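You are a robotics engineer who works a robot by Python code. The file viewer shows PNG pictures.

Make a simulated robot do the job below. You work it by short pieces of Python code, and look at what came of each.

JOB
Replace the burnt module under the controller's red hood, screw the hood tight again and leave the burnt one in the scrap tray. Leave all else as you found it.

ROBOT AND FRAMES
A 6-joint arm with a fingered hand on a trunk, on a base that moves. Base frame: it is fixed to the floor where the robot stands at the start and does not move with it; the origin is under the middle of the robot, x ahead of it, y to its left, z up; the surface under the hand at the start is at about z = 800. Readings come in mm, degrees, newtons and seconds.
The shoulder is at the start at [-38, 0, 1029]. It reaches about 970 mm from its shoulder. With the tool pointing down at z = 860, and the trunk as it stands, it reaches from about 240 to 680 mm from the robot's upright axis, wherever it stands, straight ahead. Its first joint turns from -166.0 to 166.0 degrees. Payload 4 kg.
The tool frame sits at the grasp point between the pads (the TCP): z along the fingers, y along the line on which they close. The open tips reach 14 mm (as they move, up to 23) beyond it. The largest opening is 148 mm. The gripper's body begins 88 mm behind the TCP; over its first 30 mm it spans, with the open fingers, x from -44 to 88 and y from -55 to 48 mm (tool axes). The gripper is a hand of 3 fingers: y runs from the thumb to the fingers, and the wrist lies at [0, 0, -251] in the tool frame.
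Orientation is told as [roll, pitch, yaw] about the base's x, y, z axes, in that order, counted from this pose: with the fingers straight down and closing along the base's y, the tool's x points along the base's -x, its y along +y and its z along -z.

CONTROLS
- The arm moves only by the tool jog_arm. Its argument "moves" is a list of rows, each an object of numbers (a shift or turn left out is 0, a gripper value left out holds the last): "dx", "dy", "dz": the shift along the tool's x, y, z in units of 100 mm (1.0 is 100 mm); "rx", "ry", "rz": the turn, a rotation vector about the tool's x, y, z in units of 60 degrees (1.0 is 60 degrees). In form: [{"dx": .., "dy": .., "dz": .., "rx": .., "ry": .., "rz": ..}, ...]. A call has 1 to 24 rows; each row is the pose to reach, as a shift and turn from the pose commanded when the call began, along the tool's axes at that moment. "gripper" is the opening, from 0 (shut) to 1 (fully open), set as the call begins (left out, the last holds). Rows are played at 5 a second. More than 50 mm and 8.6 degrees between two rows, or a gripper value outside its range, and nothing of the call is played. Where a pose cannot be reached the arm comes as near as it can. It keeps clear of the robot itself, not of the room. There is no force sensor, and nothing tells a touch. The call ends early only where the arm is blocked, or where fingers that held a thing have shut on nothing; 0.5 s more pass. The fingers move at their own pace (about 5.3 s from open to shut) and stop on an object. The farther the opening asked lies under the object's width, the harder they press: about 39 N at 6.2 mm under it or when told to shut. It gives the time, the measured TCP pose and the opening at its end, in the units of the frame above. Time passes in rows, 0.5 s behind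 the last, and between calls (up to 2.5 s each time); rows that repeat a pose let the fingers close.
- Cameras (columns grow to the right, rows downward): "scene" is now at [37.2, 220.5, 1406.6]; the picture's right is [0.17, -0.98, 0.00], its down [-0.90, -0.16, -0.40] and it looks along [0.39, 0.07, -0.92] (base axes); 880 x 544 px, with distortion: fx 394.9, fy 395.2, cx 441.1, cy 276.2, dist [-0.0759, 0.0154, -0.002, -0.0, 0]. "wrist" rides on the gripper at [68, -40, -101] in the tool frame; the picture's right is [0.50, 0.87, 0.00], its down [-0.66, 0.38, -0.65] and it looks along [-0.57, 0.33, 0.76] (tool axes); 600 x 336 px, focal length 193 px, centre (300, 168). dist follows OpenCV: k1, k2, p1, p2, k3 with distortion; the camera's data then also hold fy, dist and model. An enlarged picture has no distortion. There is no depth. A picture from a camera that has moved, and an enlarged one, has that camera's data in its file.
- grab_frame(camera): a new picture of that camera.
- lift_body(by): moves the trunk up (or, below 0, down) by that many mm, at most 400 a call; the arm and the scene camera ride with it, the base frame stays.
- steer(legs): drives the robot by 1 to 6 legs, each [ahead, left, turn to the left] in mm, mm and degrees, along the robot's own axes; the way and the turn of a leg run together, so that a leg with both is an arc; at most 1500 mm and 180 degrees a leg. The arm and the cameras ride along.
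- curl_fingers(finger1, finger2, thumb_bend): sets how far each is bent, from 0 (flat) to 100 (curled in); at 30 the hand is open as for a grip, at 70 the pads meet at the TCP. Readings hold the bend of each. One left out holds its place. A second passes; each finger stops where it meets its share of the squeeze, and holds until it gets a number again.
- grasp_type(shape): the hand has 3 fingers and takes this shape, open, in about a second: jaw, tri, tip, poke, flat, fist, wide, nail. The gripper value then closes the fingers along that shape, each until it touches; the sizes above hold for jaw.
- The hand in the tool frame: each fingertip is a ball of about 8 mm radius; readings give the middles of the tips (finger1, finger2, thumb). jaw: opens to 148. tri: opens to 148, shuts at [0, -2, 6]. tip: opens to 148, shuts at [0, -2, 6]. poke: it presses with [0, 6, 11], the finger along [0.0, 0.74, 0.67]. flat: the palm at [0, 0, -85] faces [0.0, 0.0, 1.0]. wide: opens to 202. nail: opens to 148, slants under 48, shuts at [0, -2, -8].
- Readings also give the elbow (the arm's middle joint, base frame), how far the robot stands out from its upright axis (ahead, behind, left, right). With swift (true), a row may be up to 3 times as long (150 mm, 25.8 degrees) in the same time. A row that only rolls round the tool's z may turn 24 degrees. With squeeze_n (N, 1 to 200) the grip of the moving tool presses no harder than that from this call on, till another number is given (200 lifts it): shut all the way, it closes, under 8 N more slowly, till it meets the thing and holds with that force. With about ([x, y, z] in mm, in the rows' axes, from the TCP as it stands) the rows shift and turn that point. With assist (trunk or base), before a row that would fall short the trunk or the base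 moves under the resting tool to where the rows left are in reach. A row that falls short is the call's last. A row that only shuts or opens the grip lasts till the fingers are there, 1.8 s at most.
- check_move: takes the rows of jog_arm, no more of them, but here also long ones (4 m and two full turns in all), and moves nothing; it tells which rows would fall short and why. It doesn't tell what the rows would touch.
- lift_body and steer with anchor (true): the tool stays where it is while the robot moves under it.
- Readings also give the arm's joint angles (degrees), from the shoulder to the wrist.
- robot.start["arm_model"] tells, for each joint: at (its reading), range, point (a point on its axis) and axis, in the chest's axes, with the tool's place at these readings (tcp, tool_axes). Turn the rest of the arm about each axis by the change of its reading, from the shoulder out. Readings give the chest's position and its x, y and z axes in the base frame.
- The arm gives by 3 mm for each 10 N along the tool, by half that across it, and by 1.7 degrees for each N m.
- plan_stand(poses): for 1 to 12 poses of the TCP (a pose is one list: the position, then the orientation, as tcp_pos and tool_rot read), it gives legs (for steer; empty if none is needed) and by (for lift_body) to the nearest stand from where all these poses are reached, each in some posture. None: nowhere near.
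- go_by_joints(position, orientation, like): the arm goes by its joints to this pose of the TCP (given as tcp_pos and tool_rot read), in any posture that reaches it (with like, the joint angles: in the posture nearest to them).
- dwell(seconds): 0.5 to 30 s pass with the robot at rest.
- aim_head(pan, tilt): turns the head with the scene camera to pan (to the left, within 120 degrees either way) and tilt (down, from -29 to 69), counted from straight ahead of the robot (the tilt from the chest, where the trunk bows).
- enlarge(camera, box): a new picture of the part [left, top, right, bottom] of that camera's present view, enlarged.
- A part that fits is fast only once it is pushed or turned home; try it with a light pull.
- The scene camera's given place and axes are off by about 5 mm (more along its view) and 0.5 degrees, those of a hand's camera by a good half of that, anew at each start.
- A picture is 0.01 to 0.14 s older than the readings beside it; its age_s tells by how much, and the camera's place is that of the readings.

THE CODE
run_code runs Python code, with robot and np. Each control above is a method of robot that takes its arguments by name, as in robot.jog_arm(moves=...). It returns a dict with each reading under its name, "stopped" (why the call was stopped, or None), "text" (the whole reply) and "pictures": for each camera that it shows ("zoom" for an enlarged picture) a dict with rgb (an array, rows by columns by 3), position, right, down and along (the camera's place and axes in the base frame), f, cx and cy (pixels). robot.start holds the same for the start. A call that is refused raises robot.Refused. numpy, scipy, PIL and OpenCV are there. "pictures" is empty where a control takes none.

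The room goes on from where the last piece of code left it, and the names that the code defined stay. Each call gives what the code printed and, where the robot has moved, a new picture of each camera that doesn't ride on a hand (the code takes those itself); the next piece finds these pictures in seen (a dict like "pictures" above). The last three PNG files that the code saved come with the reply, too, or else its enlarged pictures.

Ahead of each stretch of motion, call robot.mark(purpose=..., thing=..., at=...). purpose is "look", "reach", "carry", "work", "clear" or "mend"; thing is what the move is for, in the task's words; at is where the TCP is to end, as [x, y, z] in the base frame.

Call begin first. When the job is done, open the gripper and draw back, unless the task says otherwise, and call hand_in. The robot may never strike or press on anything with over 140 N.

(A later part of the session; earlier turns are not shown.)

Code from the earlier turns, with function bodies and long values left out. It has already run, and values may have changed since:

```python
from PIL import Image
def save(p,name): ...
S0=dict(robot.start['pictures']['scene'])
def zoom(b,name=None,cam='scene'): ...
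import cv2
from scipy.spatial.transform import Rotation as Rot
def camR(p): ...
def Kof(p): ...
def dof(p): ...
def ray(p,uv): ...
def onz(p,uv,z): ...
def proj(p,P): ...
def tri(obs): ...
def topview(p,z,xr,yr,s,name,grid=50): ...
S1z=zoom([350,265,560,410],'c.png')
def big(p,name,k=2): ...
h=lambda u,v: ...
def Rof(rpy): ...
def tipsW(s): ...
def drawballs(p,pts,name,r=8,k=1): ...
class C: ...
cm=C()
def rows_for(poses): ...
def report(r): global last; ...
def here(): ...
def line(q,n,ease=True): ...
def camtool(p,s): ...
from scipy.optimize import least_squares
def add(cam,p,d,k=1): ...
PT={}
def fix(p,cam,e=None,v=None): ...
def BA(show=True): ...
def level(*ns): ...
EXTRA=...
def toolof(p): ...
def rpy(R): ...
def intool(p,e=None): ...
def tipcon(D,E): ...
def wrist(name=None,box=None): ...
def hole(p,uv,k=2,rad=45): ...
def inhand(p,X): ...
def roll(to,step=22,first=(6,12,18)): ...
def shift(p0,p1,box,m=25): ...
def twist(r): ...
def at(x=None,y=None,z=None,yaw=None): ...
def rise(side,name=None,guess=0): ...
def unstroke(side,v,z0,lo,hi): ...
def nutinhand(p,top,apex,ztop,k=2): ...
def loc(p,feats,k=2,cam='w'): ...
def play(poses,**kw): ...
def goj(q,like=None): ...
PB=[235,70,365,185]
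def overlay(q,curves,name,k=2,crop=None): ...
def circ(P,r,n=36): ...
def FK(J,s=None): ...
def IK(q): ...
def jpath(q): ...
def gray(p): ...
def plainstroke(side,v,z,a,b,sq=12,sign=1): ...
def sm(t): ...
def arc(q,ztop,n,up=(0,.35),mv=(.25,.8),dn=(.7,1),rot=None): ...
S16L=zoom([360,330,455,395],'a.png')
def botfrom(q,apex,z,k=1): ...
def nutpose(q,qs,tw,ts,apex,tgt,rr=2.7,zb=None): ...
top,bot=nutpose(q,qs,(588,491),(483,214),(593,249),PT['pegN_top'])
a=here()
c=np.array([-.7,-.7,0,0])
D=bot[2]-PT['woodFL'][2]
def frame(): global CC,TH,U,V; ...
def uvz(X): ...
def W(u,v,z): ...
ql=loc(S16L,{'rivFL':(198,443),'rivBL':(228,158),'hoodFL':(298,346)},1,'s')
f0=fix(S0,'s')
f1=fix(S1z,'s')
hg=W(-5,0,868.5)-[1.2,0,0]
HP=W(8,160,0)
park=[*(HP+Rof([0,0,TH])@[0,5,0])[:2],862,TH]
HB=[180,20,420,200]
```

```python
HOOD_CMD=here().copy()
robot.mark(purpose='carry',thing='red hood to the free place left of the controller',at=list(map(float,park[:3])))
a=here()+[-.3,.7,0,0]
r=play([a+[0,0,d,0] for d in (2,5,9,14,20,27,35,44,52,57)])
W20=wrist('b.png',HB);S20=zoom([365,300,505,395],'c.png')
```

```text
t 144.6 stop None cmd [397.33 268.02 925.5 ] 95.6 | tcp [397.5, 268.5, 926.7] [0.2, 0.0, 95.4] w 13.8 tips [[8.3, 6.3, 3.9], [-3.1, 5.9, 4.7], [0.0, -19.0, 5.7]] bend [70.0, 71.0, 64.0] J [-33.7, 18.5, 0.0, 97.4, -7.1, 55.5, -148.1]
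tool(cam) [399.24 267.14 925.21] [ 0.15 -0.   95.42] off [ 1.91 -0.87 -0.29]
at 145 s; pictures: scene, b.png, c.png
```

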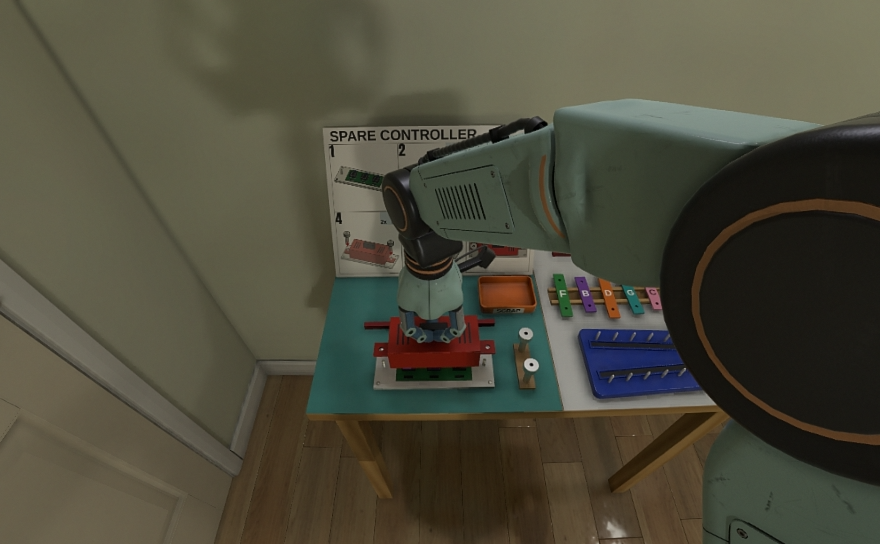

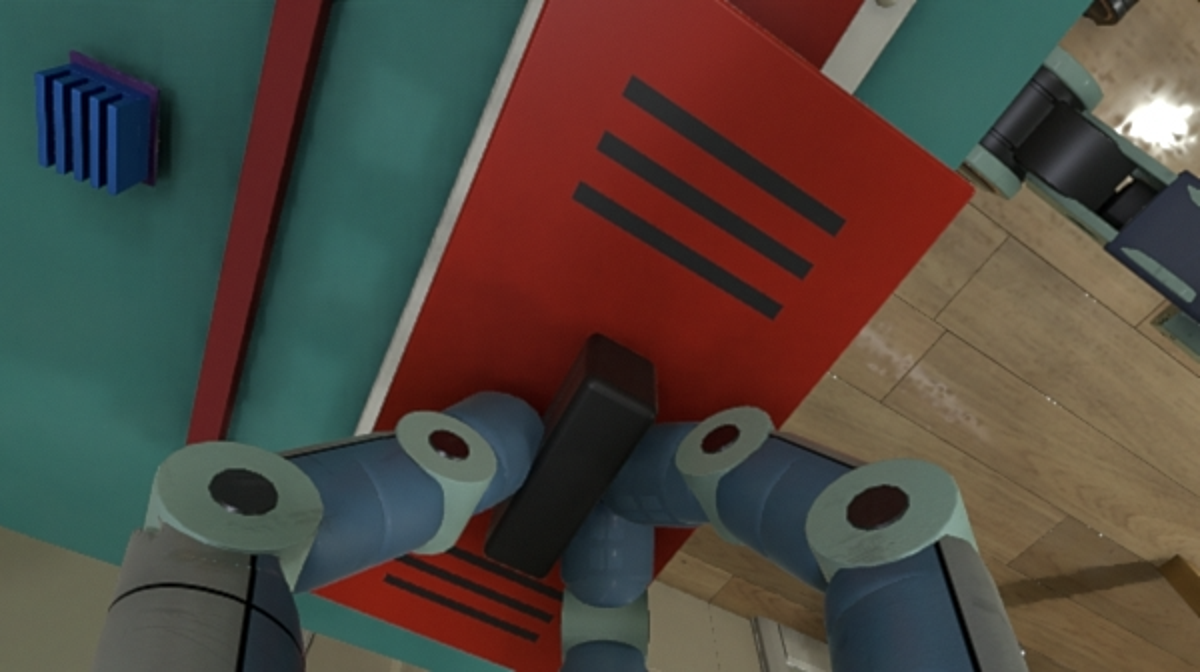

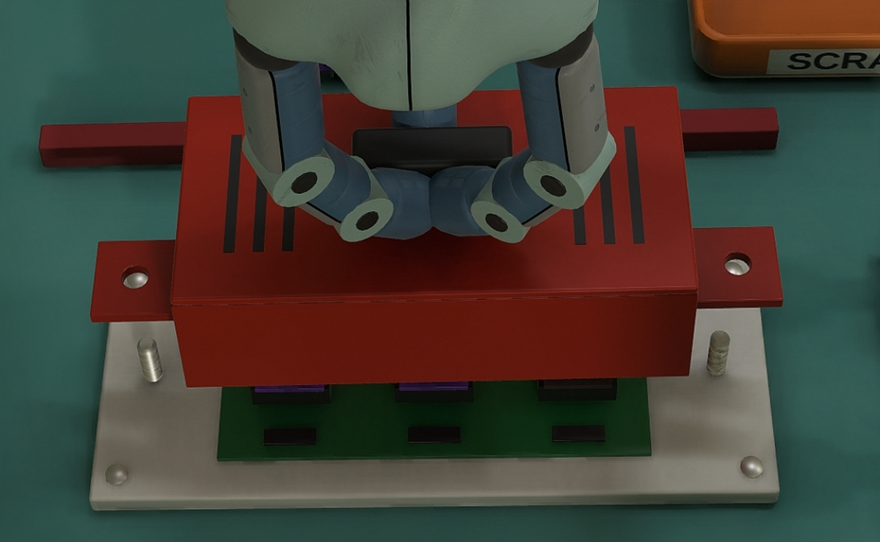

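```python
park[2]=860.5
rows=arc(park,927,22,up=(0,.2),mv=(0,.68),dn=(.58,1),rot=(0,.62));print(np.array(rows)[[10,12,14,16,18,21]])
r=play(rows)
W21=wrist('b.png');S21=zoom([300,290,450,420],'c.png')
```

```text
[[396.02 404.27 927.    20.41]
 [395.81 425.05 926.87   8.7 ]
 [395.74 432.8  917.17   5.58]
 [395.74 432.8  897.84   5.58]
 [395.74 432.8  876.98   5.58]
 [395.74 432.8  860.5    5.58]]
t 149.6 stop None cmd [395.74 432.8  860.5 ] 5.6 | tcp [396.0, 433.0, 860.6] [0.1, 0.0, 5.5] w 13.6 tips [[8.3, 6.3, 3.9], [-2.5, 5.9, 5.7], [0.0, -19.0, 5.7]] bend [70.0, 71.0, 64.0] J [-46.4, 38.9, 0.0, 74.9, -8.9, 59.1, -44.9]
tool(cam) [397.47 432.92 860.93] [0.04 0.16 5.42] off [1.73 0.12 0.43]
at 150 s; pictures: scene, b.png, c.png
```

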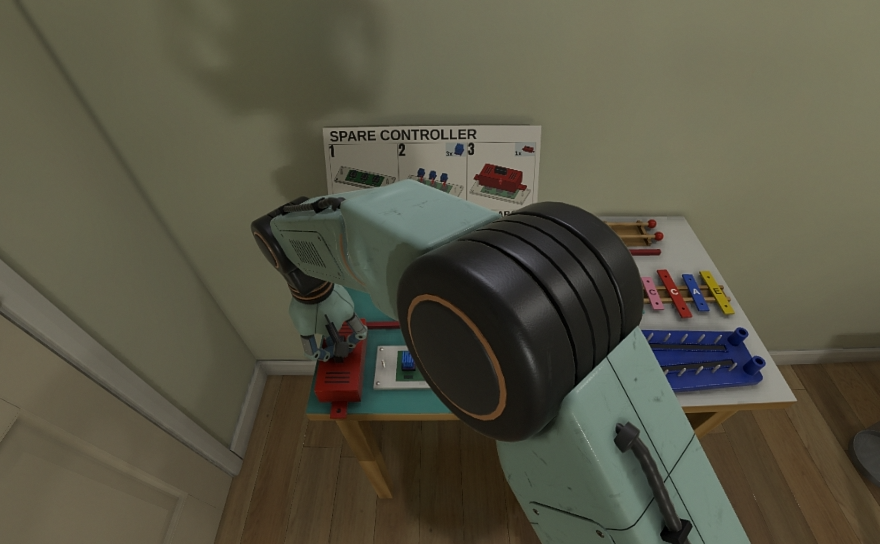

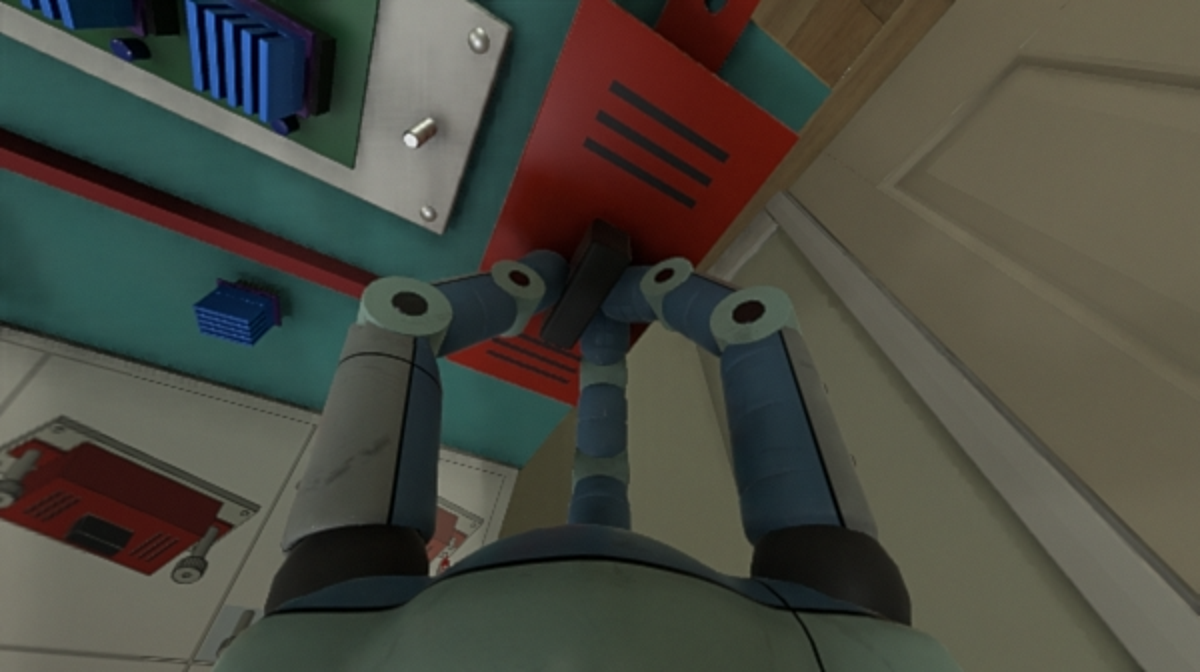

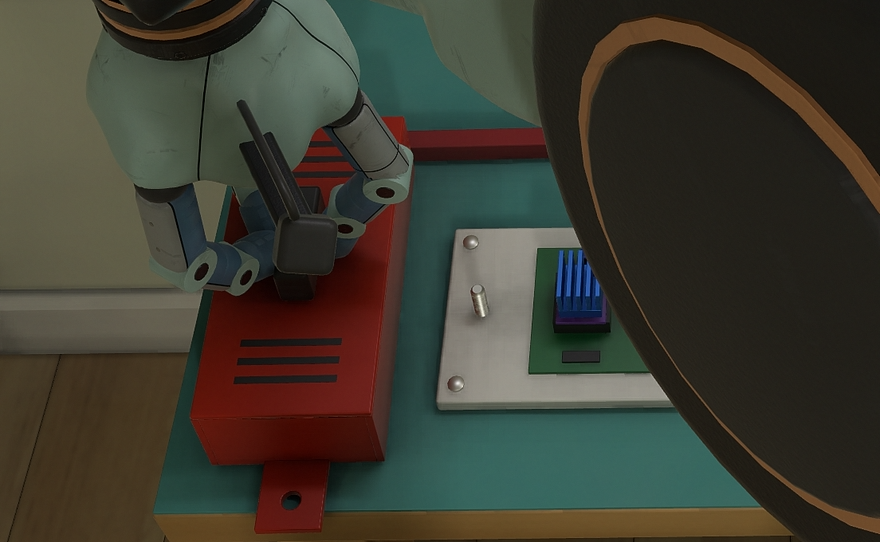

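```python
PARK_CMD=here().copy();W21h=wrist(None,HB)
Wsp=wrist(None,[75,120,165,190]);Wm1=wrist(None,[80,0,200,90])
robot.mark(purpose='clear',thing='red hood',at=[396,433,890])
r=play([here()]*3+[at(z=864),at(z=875),at(z=890)],gripper=0.27)
hm=W(0,-44+11,895)-[1.3,0,0]
robot.mark(purpose='reach',thing='burnt module',at=list(map(float,W(0,-33,842))))
r=play(arc([*hm,TH],905,10,up=(0,.35),mv=(0,1),dn=(.6,1)))
W22=wrist('b.png',[200,40,400,200]);S22=zoom([420,325,500,395],'c.png');zoom([305,310,505,425],'a.png');
```

```text
tool(cam) [397.47 432.92 860.93] [0.04 0.16 5.42] off [1.73 0.12 0.43]
tool(cam) [397.47 432.92 860.93] [0.04 0.16 5.42] off [1.73 0.12 0.43]
tool(cam) [397.47 432.92 860.93] [0.04 0.16 5.42] off [1.73 0.12 0.43]
t 152.1 stop None cmd [395.74 432.8  890.  ] 5.6 | tcp [397.5, 433.3, 890.7] [0.2, 0.0, 5.5] w 40.5 tips [[23.7, 14.2, 6.8], [-23.7, 14.6, 5.2], [-0.6, -28.2, 5.8]] bend [59.0, 59.0, 59.0] J [-46.7, 37.1, 0.0, 73.4, -8.6, 62.4, -45.2]
t 154.5 stop None cmd [405.72 234.96 895.  ] 5.6 | tcp [405.6, 235.0, 894.7] [0.3, 0.1, 5.3] w 40.5 tips [[23.7, 14.2, 6.8], [-23.7, 14.6, 5.2], [-0.6, -28.2, 5.8]] bend [59.0, 59.0, 59.0] J [-29.5, 19.4, 0.0, 101.3, -6.6, 50.2, -62.1]
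tool(cam) [406.15 234.2  894.76] [0.08 0.17 5.42] off [ 0.44 -0.76 -0.24]
at 154 s; pictures: scene, b.png, c.png, a.png
```

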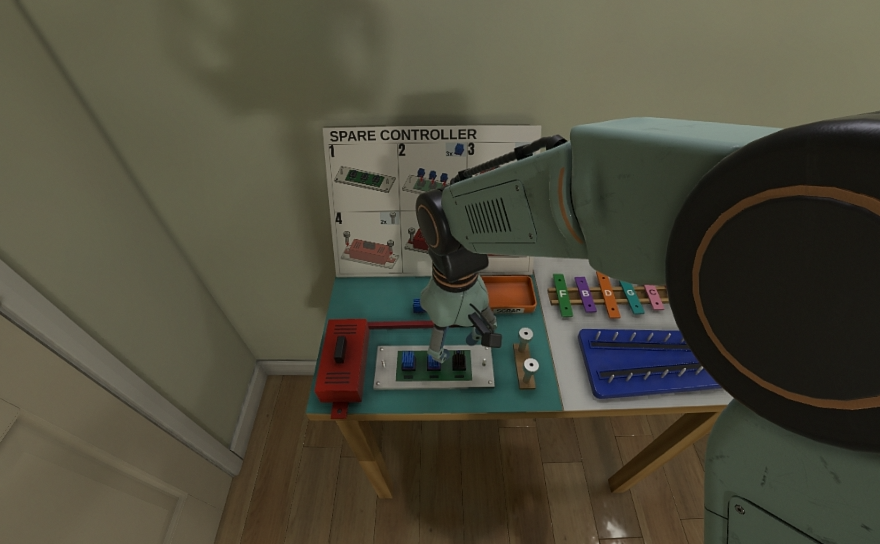

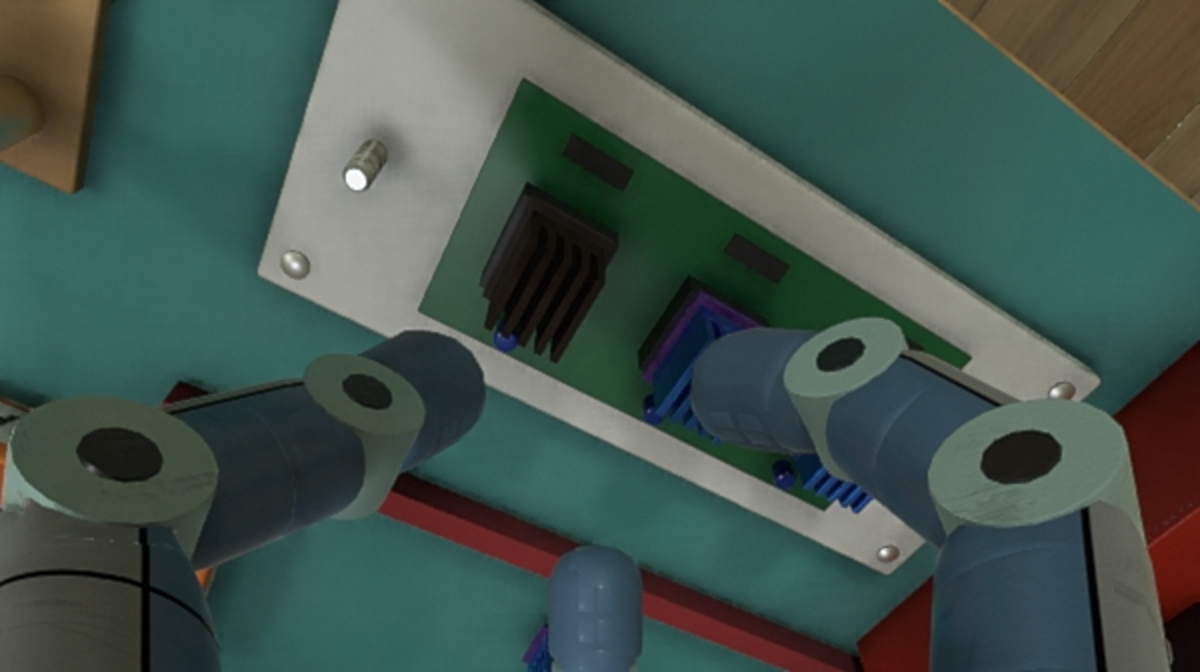

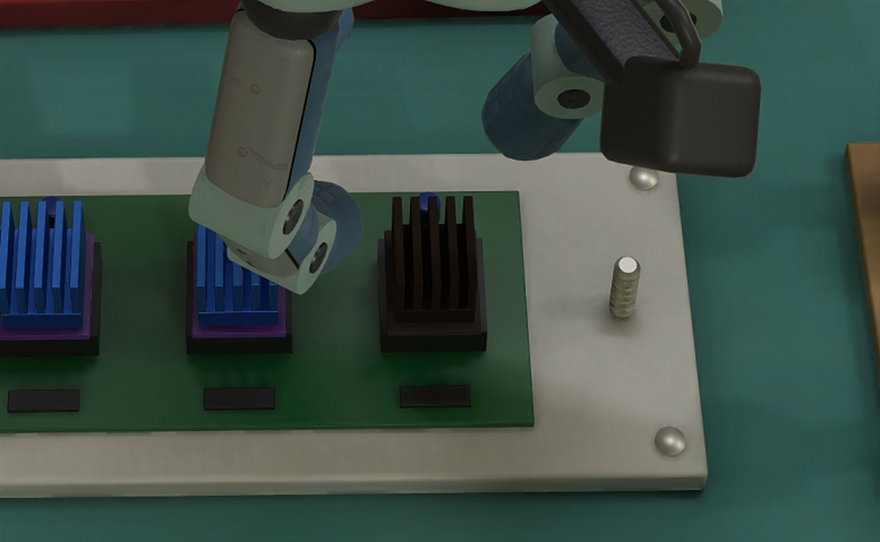

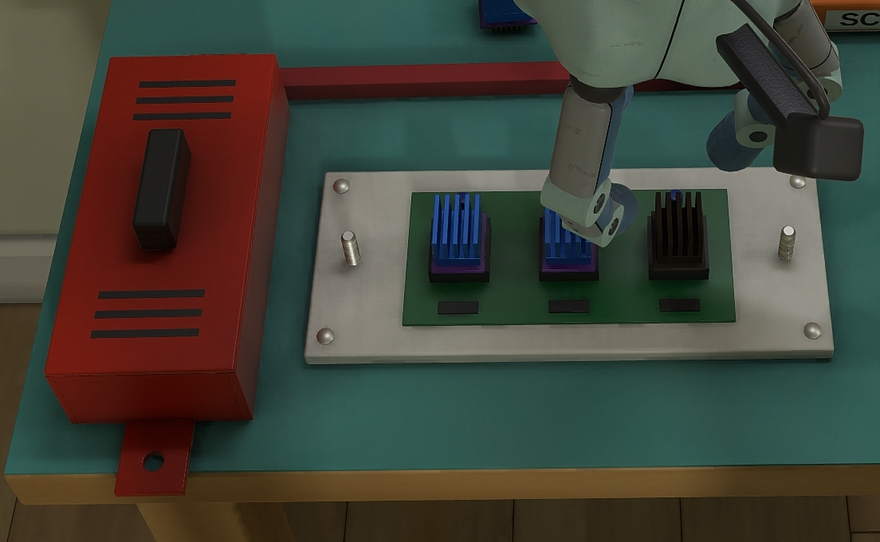

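```python
def bright(p,name,k=2,g=.5,crop=None):
    im=np.array(p['rgb']).astype(np.uint8)
    if crop: im=im[crop[1]:crop[3],crop[0]:crop[2]]
    im=cv2.resize(im,None,fx=k,fy=k,interpolation=cv2.INTER_CUBIC);Image.fromarray(np.clip(255*(im/255.)**g*1.15,0,255).astype(np.uint8)).save(name)
fw={'studR':(356,179),'rivBR':(295,264),'rivBL':(888,553),'brdFR':(524,79),'brdBR':(418,310),'brdFL':(971,359)}
fs={'studR':(627.5,264.5),'rivFR':(670,441),'rivBR':(643.5,178),'brdFR':(533,424),'brdBR':(518,191)}
add('w',W22,fw,2);add('s',S22,fs);PT['brdFL']=W(-29,64,808);EXTRA.append(level('brdFR','brdBR','brdFL'));BA(False);frame()
for n in ('brdFR','brdBR','brdFL','rivFR','rivBR','rivFL','rivBL','studR','nutL','tabFR','hoodFL'):print(n,uvz(PT[n]))
q22=loc(W22,fw);qs22=loc(S22,fs,1,'s')
def same(q,p):
    o=dict(q);o.update({k:p[k] for k in ('rgb','f','cx','cy')});return o
W22m=same(q22,wrist(None,[260,75,320,131]));bright(W22m,'a.png')
S22m=same(qs22,zoom([440,343,480,378]));bright(S22m,'b.png',1)
```

```text
cal [[ 1.38  1.95 -4.79 -0.01  0.06  0.14]
 [-2.79 -2.82  0.16 -0.22 -0.34  0.21]] sd [[0.37 0.41 0.66 0.1  0.09 0.1 ]
 [1.58 1.49 1.19 0.12 0.13 0.09]] rms 0.5274466142406118
[403.71 267.7    0.  ] 5.591405730203069
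brdFR [-29.88 -65.85 808.41]
brdBR [ 30.02 -66.09 808.41]
brdFL [-29.41  66.16 808.41]
rivFR [-34.02 -96.33 807.47]
rivBR [ 34.08 -96.29 807.46]
rivFL [-34.13  95.99 807.47]
rivBL [ 34.23  96.11 807.46]
studR [  0.12 -88.34 825.68]
nutL [ -0.    88.14 865.84]
tabFR [ -12.85 -100.03  810.24]
hoodFL [-34.8   70.79 849.73]
loc [ 0.54  1.05  0.16  0.06 -0.03  0.01] res 0.83 tool [406.74 235.37 895.  ] [0.14 0.13 5.43] off [ 1.03  0.41 -0.  ]
loc [-0.18  0.06  0.12  0.01 -0.01 -0.01] res 1.47
tool(cam) [406.15 234.2  894.76] [0.08 0.17 5.42] off [ 0.44 -0.76 -0.24]
at 154 s; pictures: a.png, b.png
```

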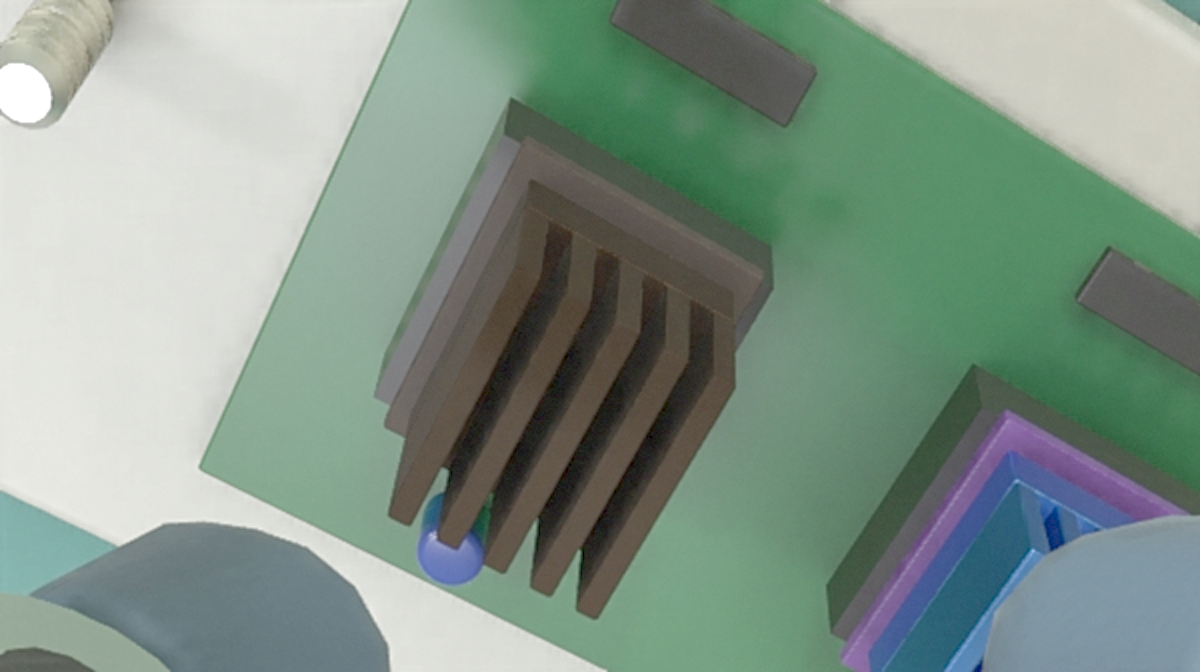

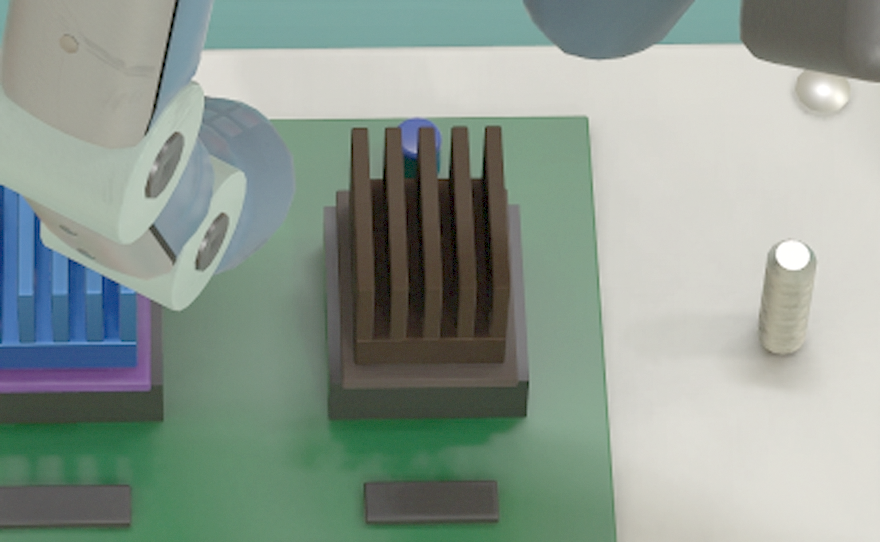

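```python
MM={}
for n,(a,b) in {'topBL':((596,619),(352,128)),'topBR':((388,515),(501,126)),'topFL':((735,387),(357,289)),'pcbFL':((765,277),(344,379)),'pcbFR':((523,143),(517,376)),'sockFLb':((771,246),(330,418)),'sockFRb':((511,98),(525,416)),'sockBR':((375,396),(519,205)),'sockFR':((502,134),(529,381)),'hsFRb':((531,180),(504,361))}.items():
    X,e=tri([(W22m,h(*a)),(S22m,b)]);MM[n]=uvz(X);print(n,uvz(X),e)
for n in ('mBL','mBR','mFL','mFR','mpBR','mpFR'):print(n,uvz(PT[n]))
print([uvz(onz(W22m,h(*a),808.4)) for a in [(771,246),(511,98),(975,366),(827,583)]])
print([uvz(onz(S22m,a,808.4)) for a in [(330,418),(525,416),(163,420)]])
```

```text
topBL [ 11.11 -35.18 838.02] [0.1, 0.1]
topBR [ 10.96 -53.08 838.32] [0.11, 0.11]
topFL [-10.55 -35.1  837.78] [0.07, 0.07]
pcbFL [-13.32 -33.79 821.24] [0.01, 0.01]
pcbFR [-12.65 -54.63 820.14] [0.06, 0.06]
sockFLb [-12.13 -32.26 809.6 ] [0.09, 0.09]
sockFRb [-11.64 -56.01 808.53] [0.05, 0.05]
sockBR [ 12.06 -56.08 817.91] [0.11, 0.11]
sockFR [-11.53 -56.14 817.  ] [0.07, 0.07]
hsFRb [-10.71 -53.02 820.5 ] [0.09, 0.09]
mBL [135.83  40.45 825.65]
mBR [137.67  18.55 825.64]
mFL [117.96  38.63 825.64]
mFR [119.93  17.19 825.66]
mpBR [139.44  16.82 807.43]
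mpFR [118.52  14.78 807.64]
[array([-11.7 , -31.95, 808.4 ]), array([-11.57, -55.96, 808.4 ]), array([-11.52, -11.45, 808.4 ]), array([ 12.33, -11.77, 808.4 ])]
[array([-11.56, -32.35, 808.4 ]), array([-11.6 , -56.06, 808.4 ]), array([-11.57, -12.05, 808.4 ])]
at 154 s; pictures: none, as the robot has not moved
```

```python
r=robot.curl_fingers(finger1=67,finger2=67,thumb_bend=55);report(r)
off=q22['toolP']-cm.P
SOCK=W(0.2,-44.1,838.1)
g=W(0.2,-44.1+13.6,836.3)-off
a=here()
r=play([[*(a[:2]+(g[:2]-a[:2])*min(1,s*2)),a[2]+(g[2]+18-a[2])*s,TH] for s in (.2,.5,.8,1)],squeeze_n=20)
MB=[220,75,380,185]
W23=wrist(None,MB);bright(W23,'b.png',g=.65);S23=zoom([420,325,500,395],'c.png')
```

```text
t 155.5 stop None cmd [405.72 234.96 895.  ] 5.6 | tcp [404.8, 236.0, 894.4] [0.2, 0.1, 5.3] w 29.4 tips [[12.6, 7.1, 5.8], [-12.4, 7.4, 5.8], [-0.3, -35.3, 6.3]] bend [66.0, 66.0, 55.0] J [-29.6, 19.4, 0.0, 101.1, -6.7, 50.3, -62.0]
t 156.6 stop None cmd [405.85 236.95 854.3 ] 5.6 | tcp [404.9, 237.7, 854.3] [0.2, 0.1, 5.3] w 29.3 tips [[11.8, 7.2, 5.7], [-12.6, 7.4, 5.7], [-0.3, -35.3, 6.3]] bend [67.0, 67.0, 55.0] J [-29.3, 23.2, 0.0, 102.8, -7.2, 45.0, -61.5]
tool(cam) [406.99 237.61 854.55] [0.04 0.07 5.47] off [1.14 0.66 0.25]
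at 157 s; pictures: scene, b.png, c.png
```

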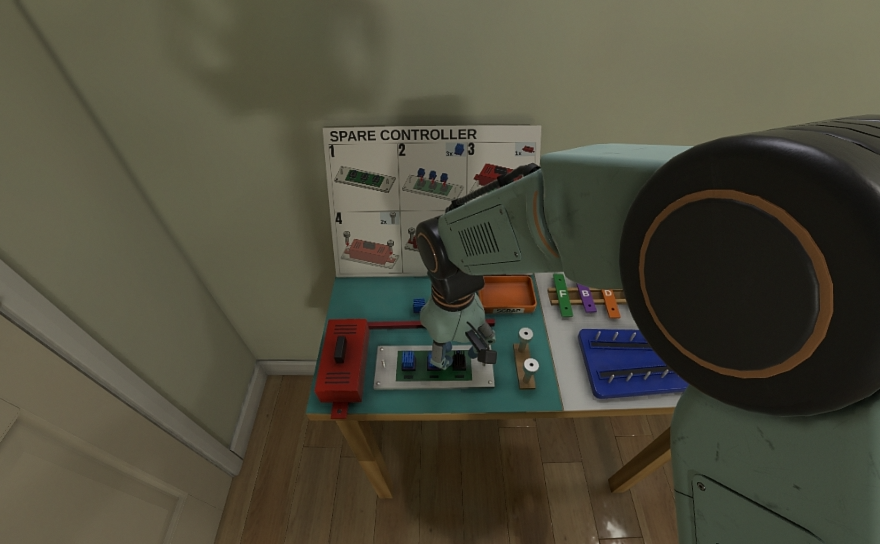

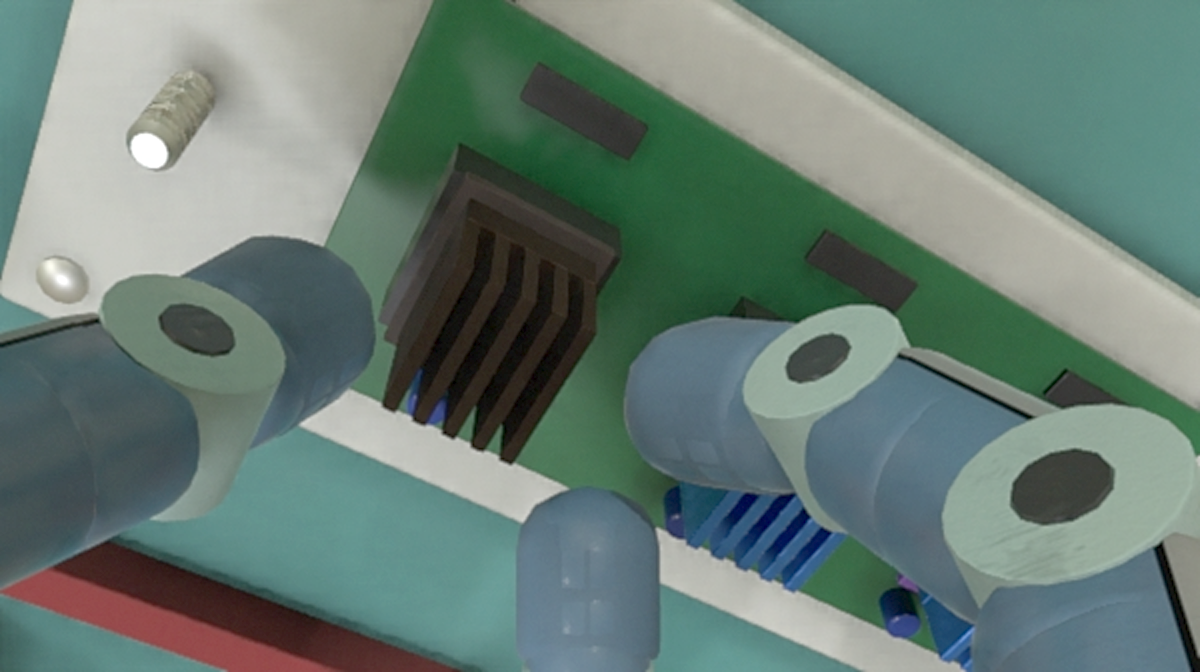

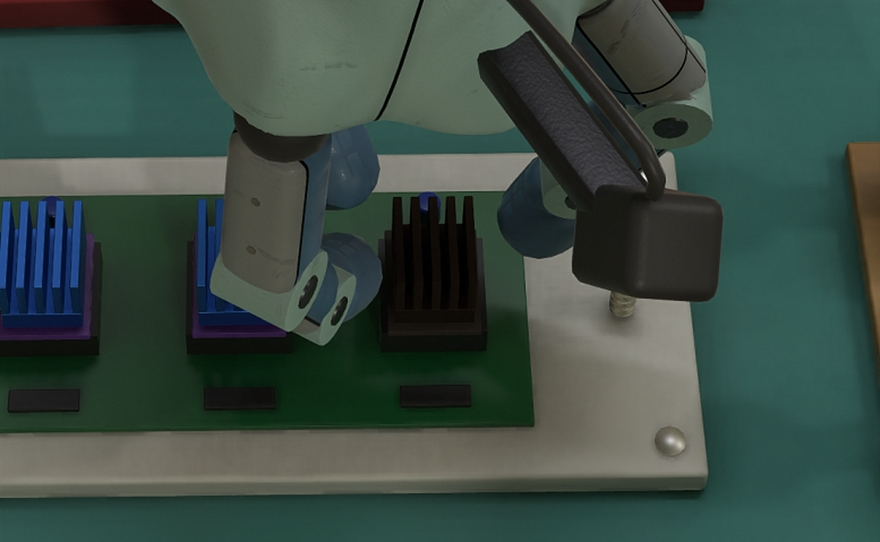

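```python
PT.update({'bBL':W(11.05,-35.1,838.1),'bBR':W(11.0,-53.1,838.1),'bFL':W(-10.6,-35.1,838.1),'skFRb':W(-11.6,-56,808.4)})
q=loc(W23,{'studR':(149,150),'rivBR':(63,280),'bBL':(513,464),'bBR':(382,405),'skFRb':(460,143)})
print('module in tool',q['toolR'].T@(SOCK-q['toolP']))
off=q['toolP']-cm.P
g1=W(0.2,-44.1+13.2,836.3)-off;g2=W(0.2,-44.1+10.5,836.3)-off
r=play([[*(g1+[0,0,d]),TH] for d in (12,6,2)]+[[*g2,TH]])
r=robot.curl_fingers(finger1=72,finger2=72,thumb_bend=70);report(r)
W24=wrist(None,MB);bright(W24,'b.png',g=.65);S24=zoom([420,325,500,395],'c.png')
```

```text
loc [-0.5  -0.22 -0.2   0.02  0.05 -0.05] res 0.8 tool [406.44 237.37 854.31] [0.07 0.11 5.42] off [0.59 0.42 0.01]
module in tool [ -0.5  -13.67  16.2 ]
t 157.9 stop None cmd [406.58 233.86 836.29] 5.6 | tcp [407.1, 232.9, 835.5] [0.2, 0.1, 5.3] w 29.4 tips [[11.8, 7.2, 5.7], [-12.6, 7.4, 5.7], [-0.3, -35.3, 6.3]] bend [67.0, 67.0, 55.0] J [-28.6, 24.8, 0.0, 103.5, -7.3, 42.6, -61.8]
t 159.1 stop None cmd [406.58 233.86 836.29] 5.6 | tcp [406.5, 233.3, 836.9] [-0.1, 0.1, 5.5] w 14.9 tips [[5.9, 3.9, 5.4], [-6.5, 4.0, 4.7], [0.2, -24.1, 12.0]] bend [71.0, 70.0, 67.0] J [-28.7, 24.8, 0.0, 103.4, -7.6, 42.8, -61.5]
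tool(cam) [406.78 233.05 836.6 ] [-0.07  0.22  5.44] off [ 0.19 -0.8   0.31]
at 159 s; pictures: scene, b.png, c.png
```

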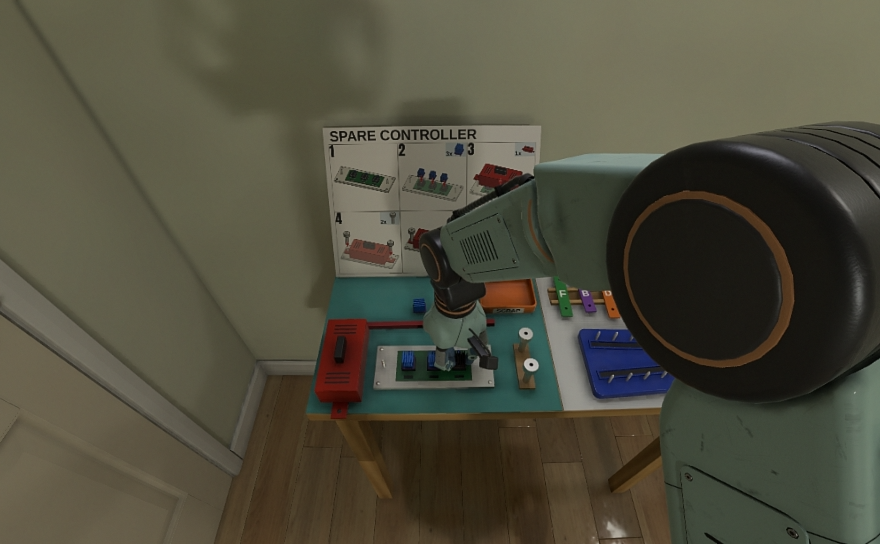

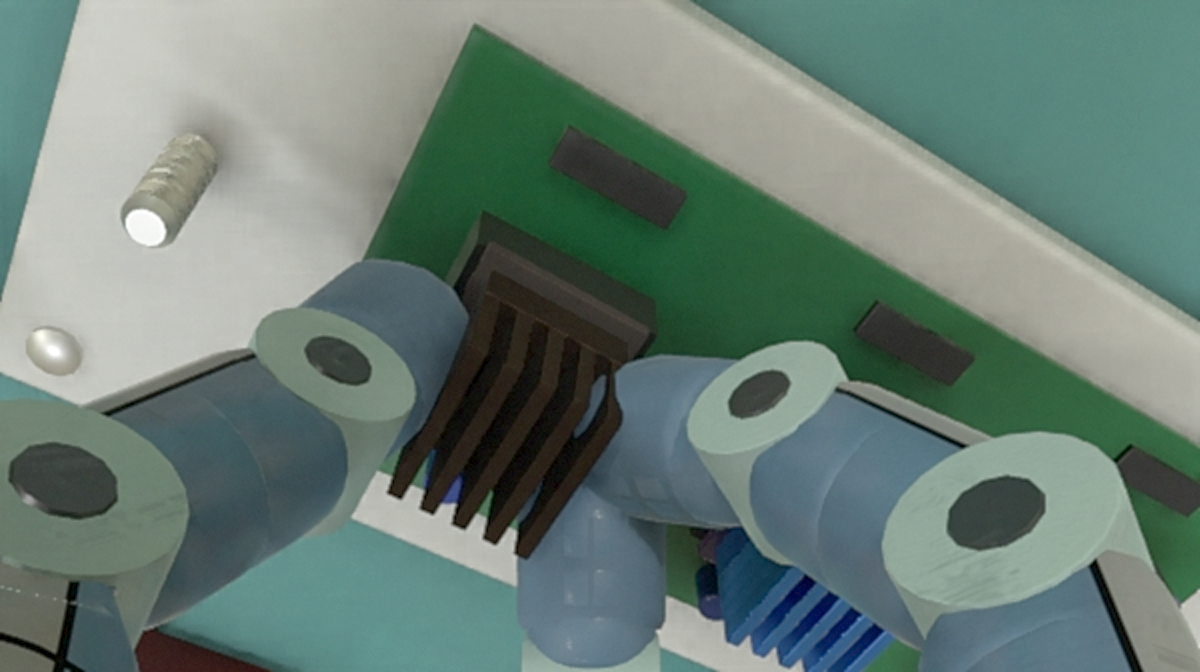

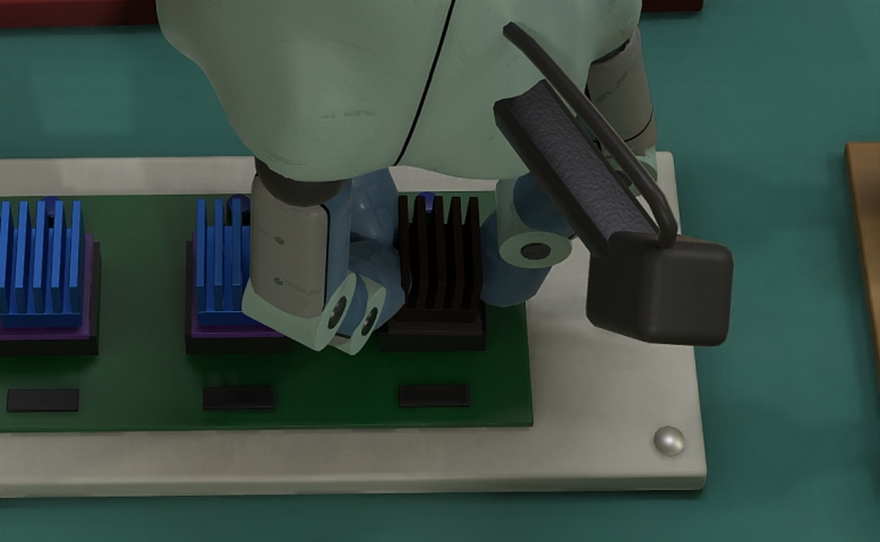

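```python
BURNT_CMD=here().copy()
robot.mark(purpose='work',thing='pull the burnt module from its socket',at=[406.6,233.9,872])
a=here()+[0,.8,0,0]
r=play([a+[0,0,d,0] for d in (1.5,3.5,6,9,12,16,22,29,36)])
W25=wrist(None,MB);bright(W25,'b.png',g=.65);S25=zoom([420,325,500,395],'c.png')
```

```text
t 161.4 stop None cmd [406.58 234.66 872.29] 5.6 | tcp [405.9, 235.0, 872.6] [0.1, 0.1, 5.4] w 0.2 tips [[-0.9, -3.4, -2.4], [-8.4, 6.4, 5.8], [0.0, -13.4, 9.3]] bend [76.0, 69.0, 70.0] J [-29.2, 21.4, 0.0, 102.1, -6.9, 47.4, -62.0]
tool(cam) [408.12 235.29 873.46] [0.16 0.04 5.36] off [1.53 0.63 1.18]
at 161 s; pictures: scene, b.png, c.png
```

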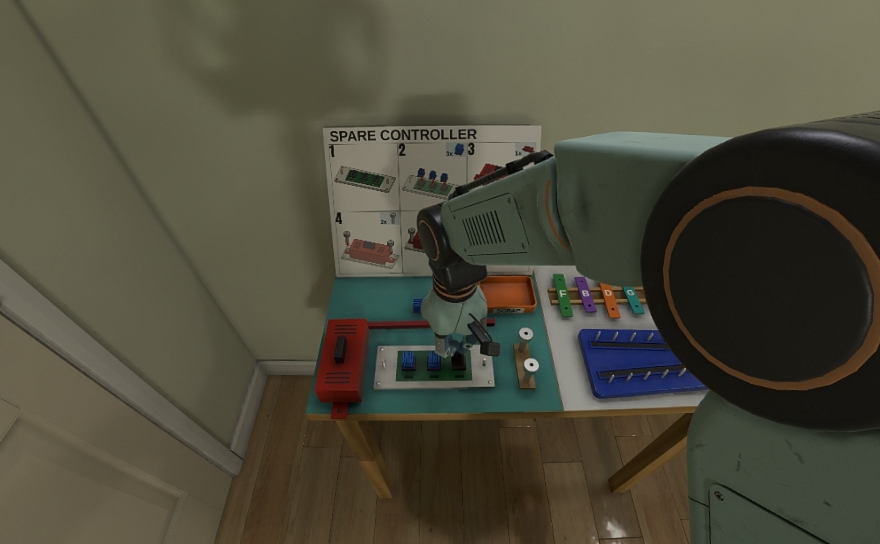

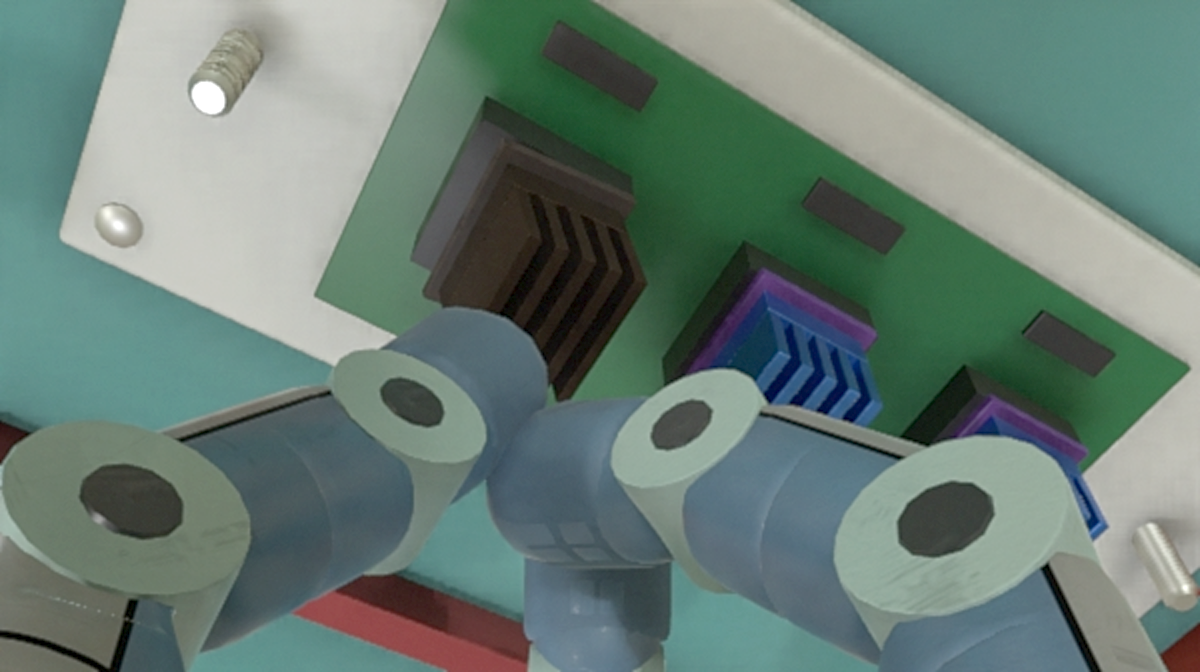

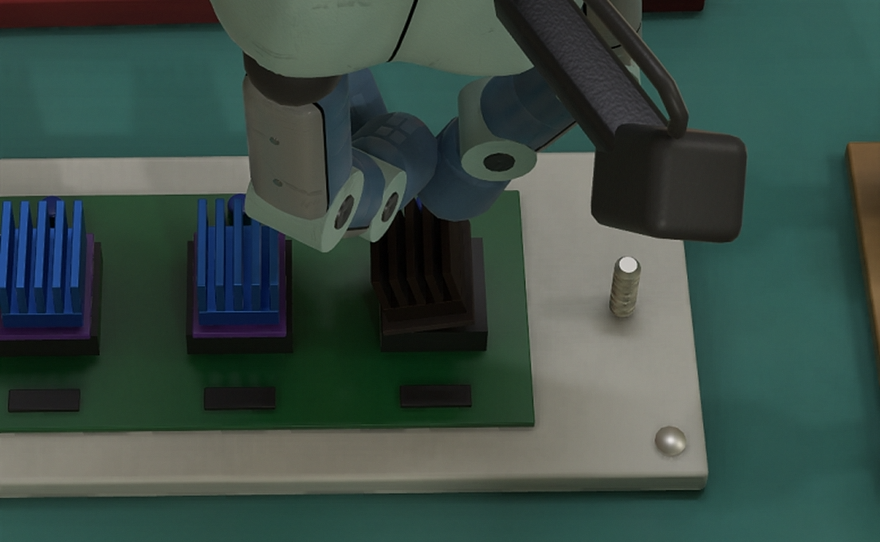

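```python
robot.mark(purpose='mend',thing='regrip the burnt module',at=[406.6,235,838])
r=play([here()],gripper=0.31)
W26=wrist(None,[230,70,360,170]);bright(W26,'b.png',g=.55);S26=zoom([440,343,490,385]);bright(S26,'c.png',1)
```

```text
t 162.3 stop None cmd [406.58 234.66 872.29] 5.6 | tcp [406.0, 234.7, 872.5] [0.1, 0.1, 5.4] w 45.9 tips [[25.9, 15.7, 5.5], [-27.8, 15.9, 6.2], [0.3, -31.5, 5.8]] bend [58.0, 57.0, 58.0] J [-29.2, 21.4, 0.0, 102.1, -6.9, 47.4, -62.0]
tool(cam) [408.22 234.98 873.36] [0.16 0.04 5.36] off [1.64 0.32 1.07]
at 162 s; pictures: scene, b.png, c.png
```

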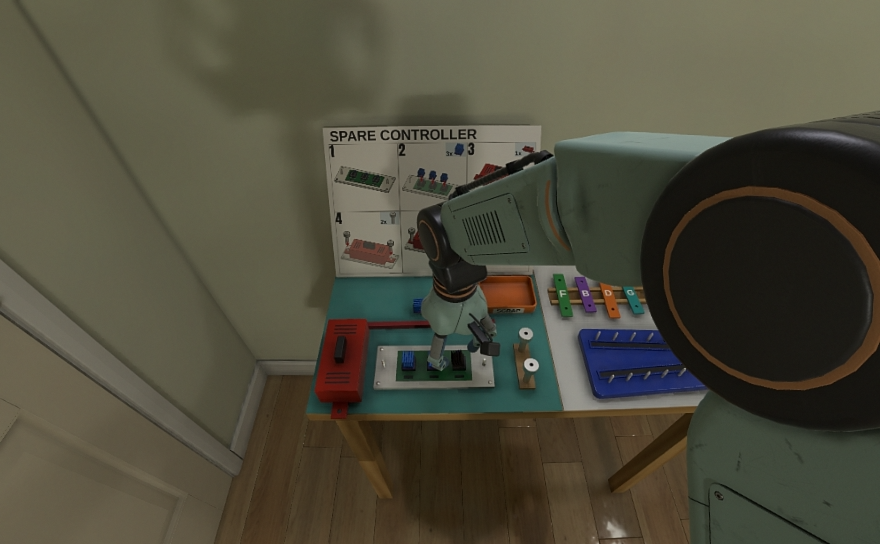

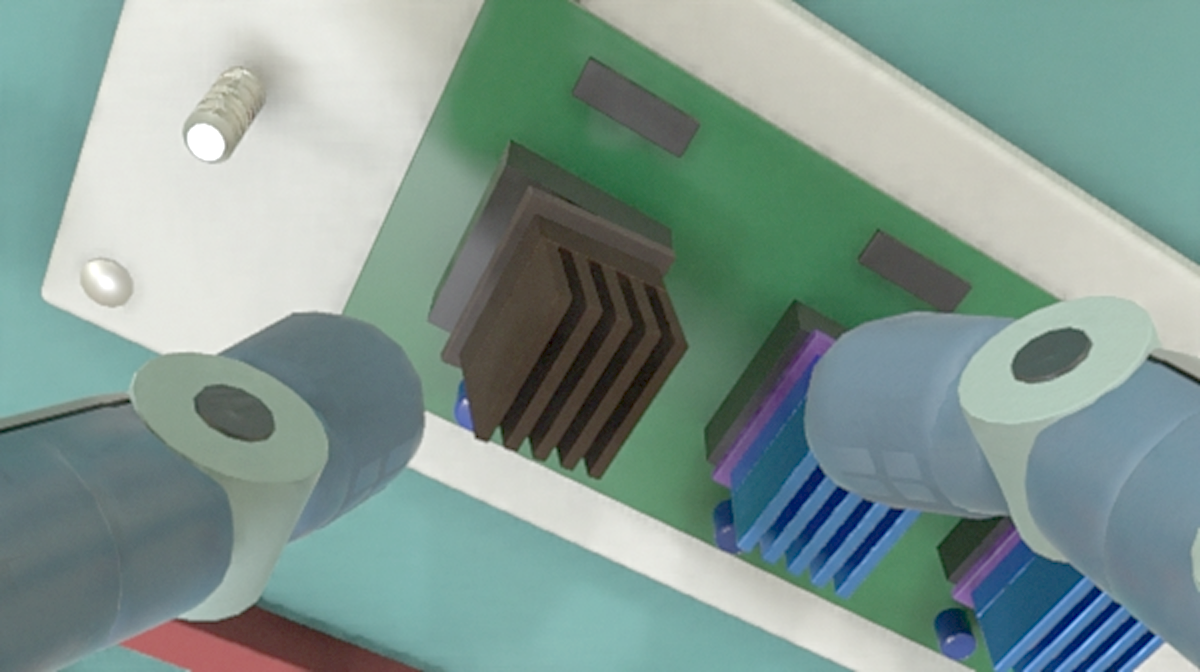

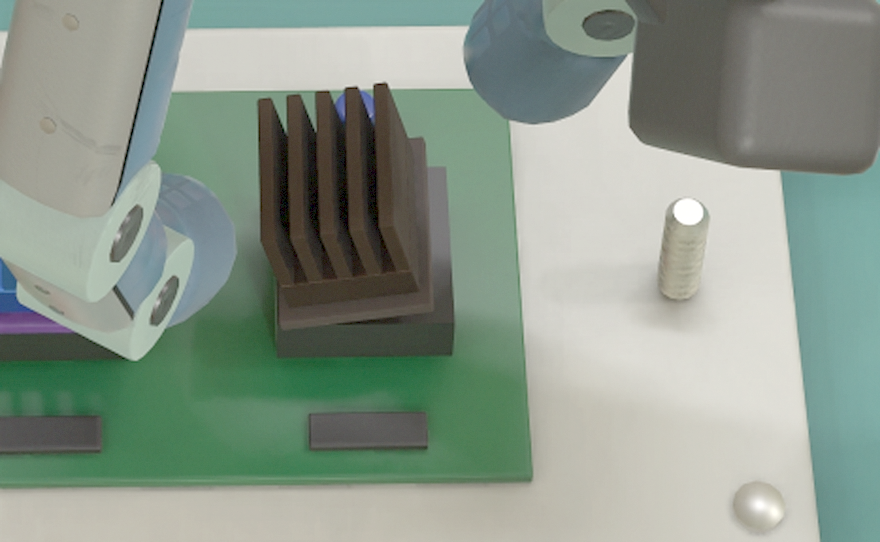

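```python
q=loc(W26,{'studR':(206,142),'rivBR':(106,282),'skFRb':(511,141)})
qs=loc(S26,{'studR':(688,211),'rivFR':(759,507),'brdFR':(532,477),'skFRb':(452,354)},1,'s')
# module frame: origin at top centre, x along fins, y across, z up
MOD={'tBL':(10.8,9,0),'tBR':(10.8,-9,0),'tFL':(-10.8,9,0),'tFR':(-10.8,-9,0),'pFL':(-12.7,10.5,-18),'pFR':(-12.7,-10.5,-18),'pBR':(12.7,-10.5,-18),'pBL':(12.7,10.5,-18),'hFR':(-10.8,-9,-18),'hFL':(-10.8,9,-18),'hBR':(10.8,-9,-18),'hBL':(10.8,9,-18)}
def fitpose(model,views,P0,yaw0):
    R_=Rot.from_euler('z',yaw0,degrees=True)
    def f(x):
        R=(R_*Rot.from_rotvec(np.radians(x[3:]))).as_matrix();o=[]
        for p,d,k in views:
            o.append((proj(p,P0+x[:3]+np.array([model[n] for n in d])@R.T)-((np.array(list(d.values()))+.5)/k-.5)).ravel())
        return np.concatenate(o)
    s=least_squares(f,np.zeros(6));P=P0+s.x[:3];R=(R_*Rot.from_rotvec(np.radians(s.x[3:]))).as_matrix()
    print('pose uvz',uvz(P),'rot about own x,y,z',s.x[3:],'max res',abs(s.fun).max().round(2));return P,R
Pm,Rm=fitpose(MOD,[(q,{'tBL':(599,479),'tBR':(475,437),'tFL':(688,346),'tFR':(558,291),'pFR':(529,190),'pBR':(441,361)},2),(qs,{'tBL':(257,101),'tBR':(387,83),'pFL':(281,321),'pFR':(434,303),'pBR':(424,138)},1)],SOCK,TH)
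print(uvz(Pm+Rm@[0,0,-8]))
```

```text
loc [-0.75 -0.03 -0.49  0.    0.04  0.03] res 0.72 tool [407.38 234.99 872.84] [0.16 0.07 5.39] off [0.8  0.33 0.55]
loc [-0.02 -0.02  0.23  0.01 -0.01 -0.  ] res 2.23
pose uvz [  0.24 -38.51 839.7 ] rot about own x,y,z [-13.53   0.4   -0.08] max res 1.93
[  0.18 -40.38 831.92]
at 162 s; pictures: none, as the robot has not moved
```

```python
off=q['toolP']-cm.P
g=W(0.2,-32.3,837.2)-off
r=play(line([*g,TH],5))
r=play([here()],gripper=0,squeeze_n=20)
W27=wrist(None,MB);bright(W27,'b.png',g=.6);S27=zoom([430,335,495,390]);bright(S27,'c.png',1,.6)
```

```text
t 163.7 stop None cmd [406.26 235.24 836.65] 5.6 | tcp [407.0, 234.7, 836.4] [0.1, 0.1, 5.4] w 45.6 tips [[26.8, 15.5, 6.2], [-27.8, 15.9, 6.2], [0.3, -31.5, 5.8]] bend [58.0, 57.0, 58.0] J [-28.8, 24.8, 0.0, 103.4, -7.4, 42.7, -61.6]
t 165.8 stop None cmd [406.26 235.24 836.65] 5.6 | tcp [406.0, 234.5, 836.7] [0.0, 0.1, 5.4] w 20.7 tips [[6.8, 5.3, 2.3], [-4.2, 5.0, 3.8], [0.4, -22.5, 5.6]] bend [71.0, 71.0, 61.0] J [-28.8, 24.8, 0.0, 103.4, -7.5, 42.7, -61.4]
tool(cam) [406.93 233.99 836.36] [-0.07  0.16  5.37] off [ 0.67 -1.26 -0.29]
at 166 s; pictures: scene, b.png, c.png
```

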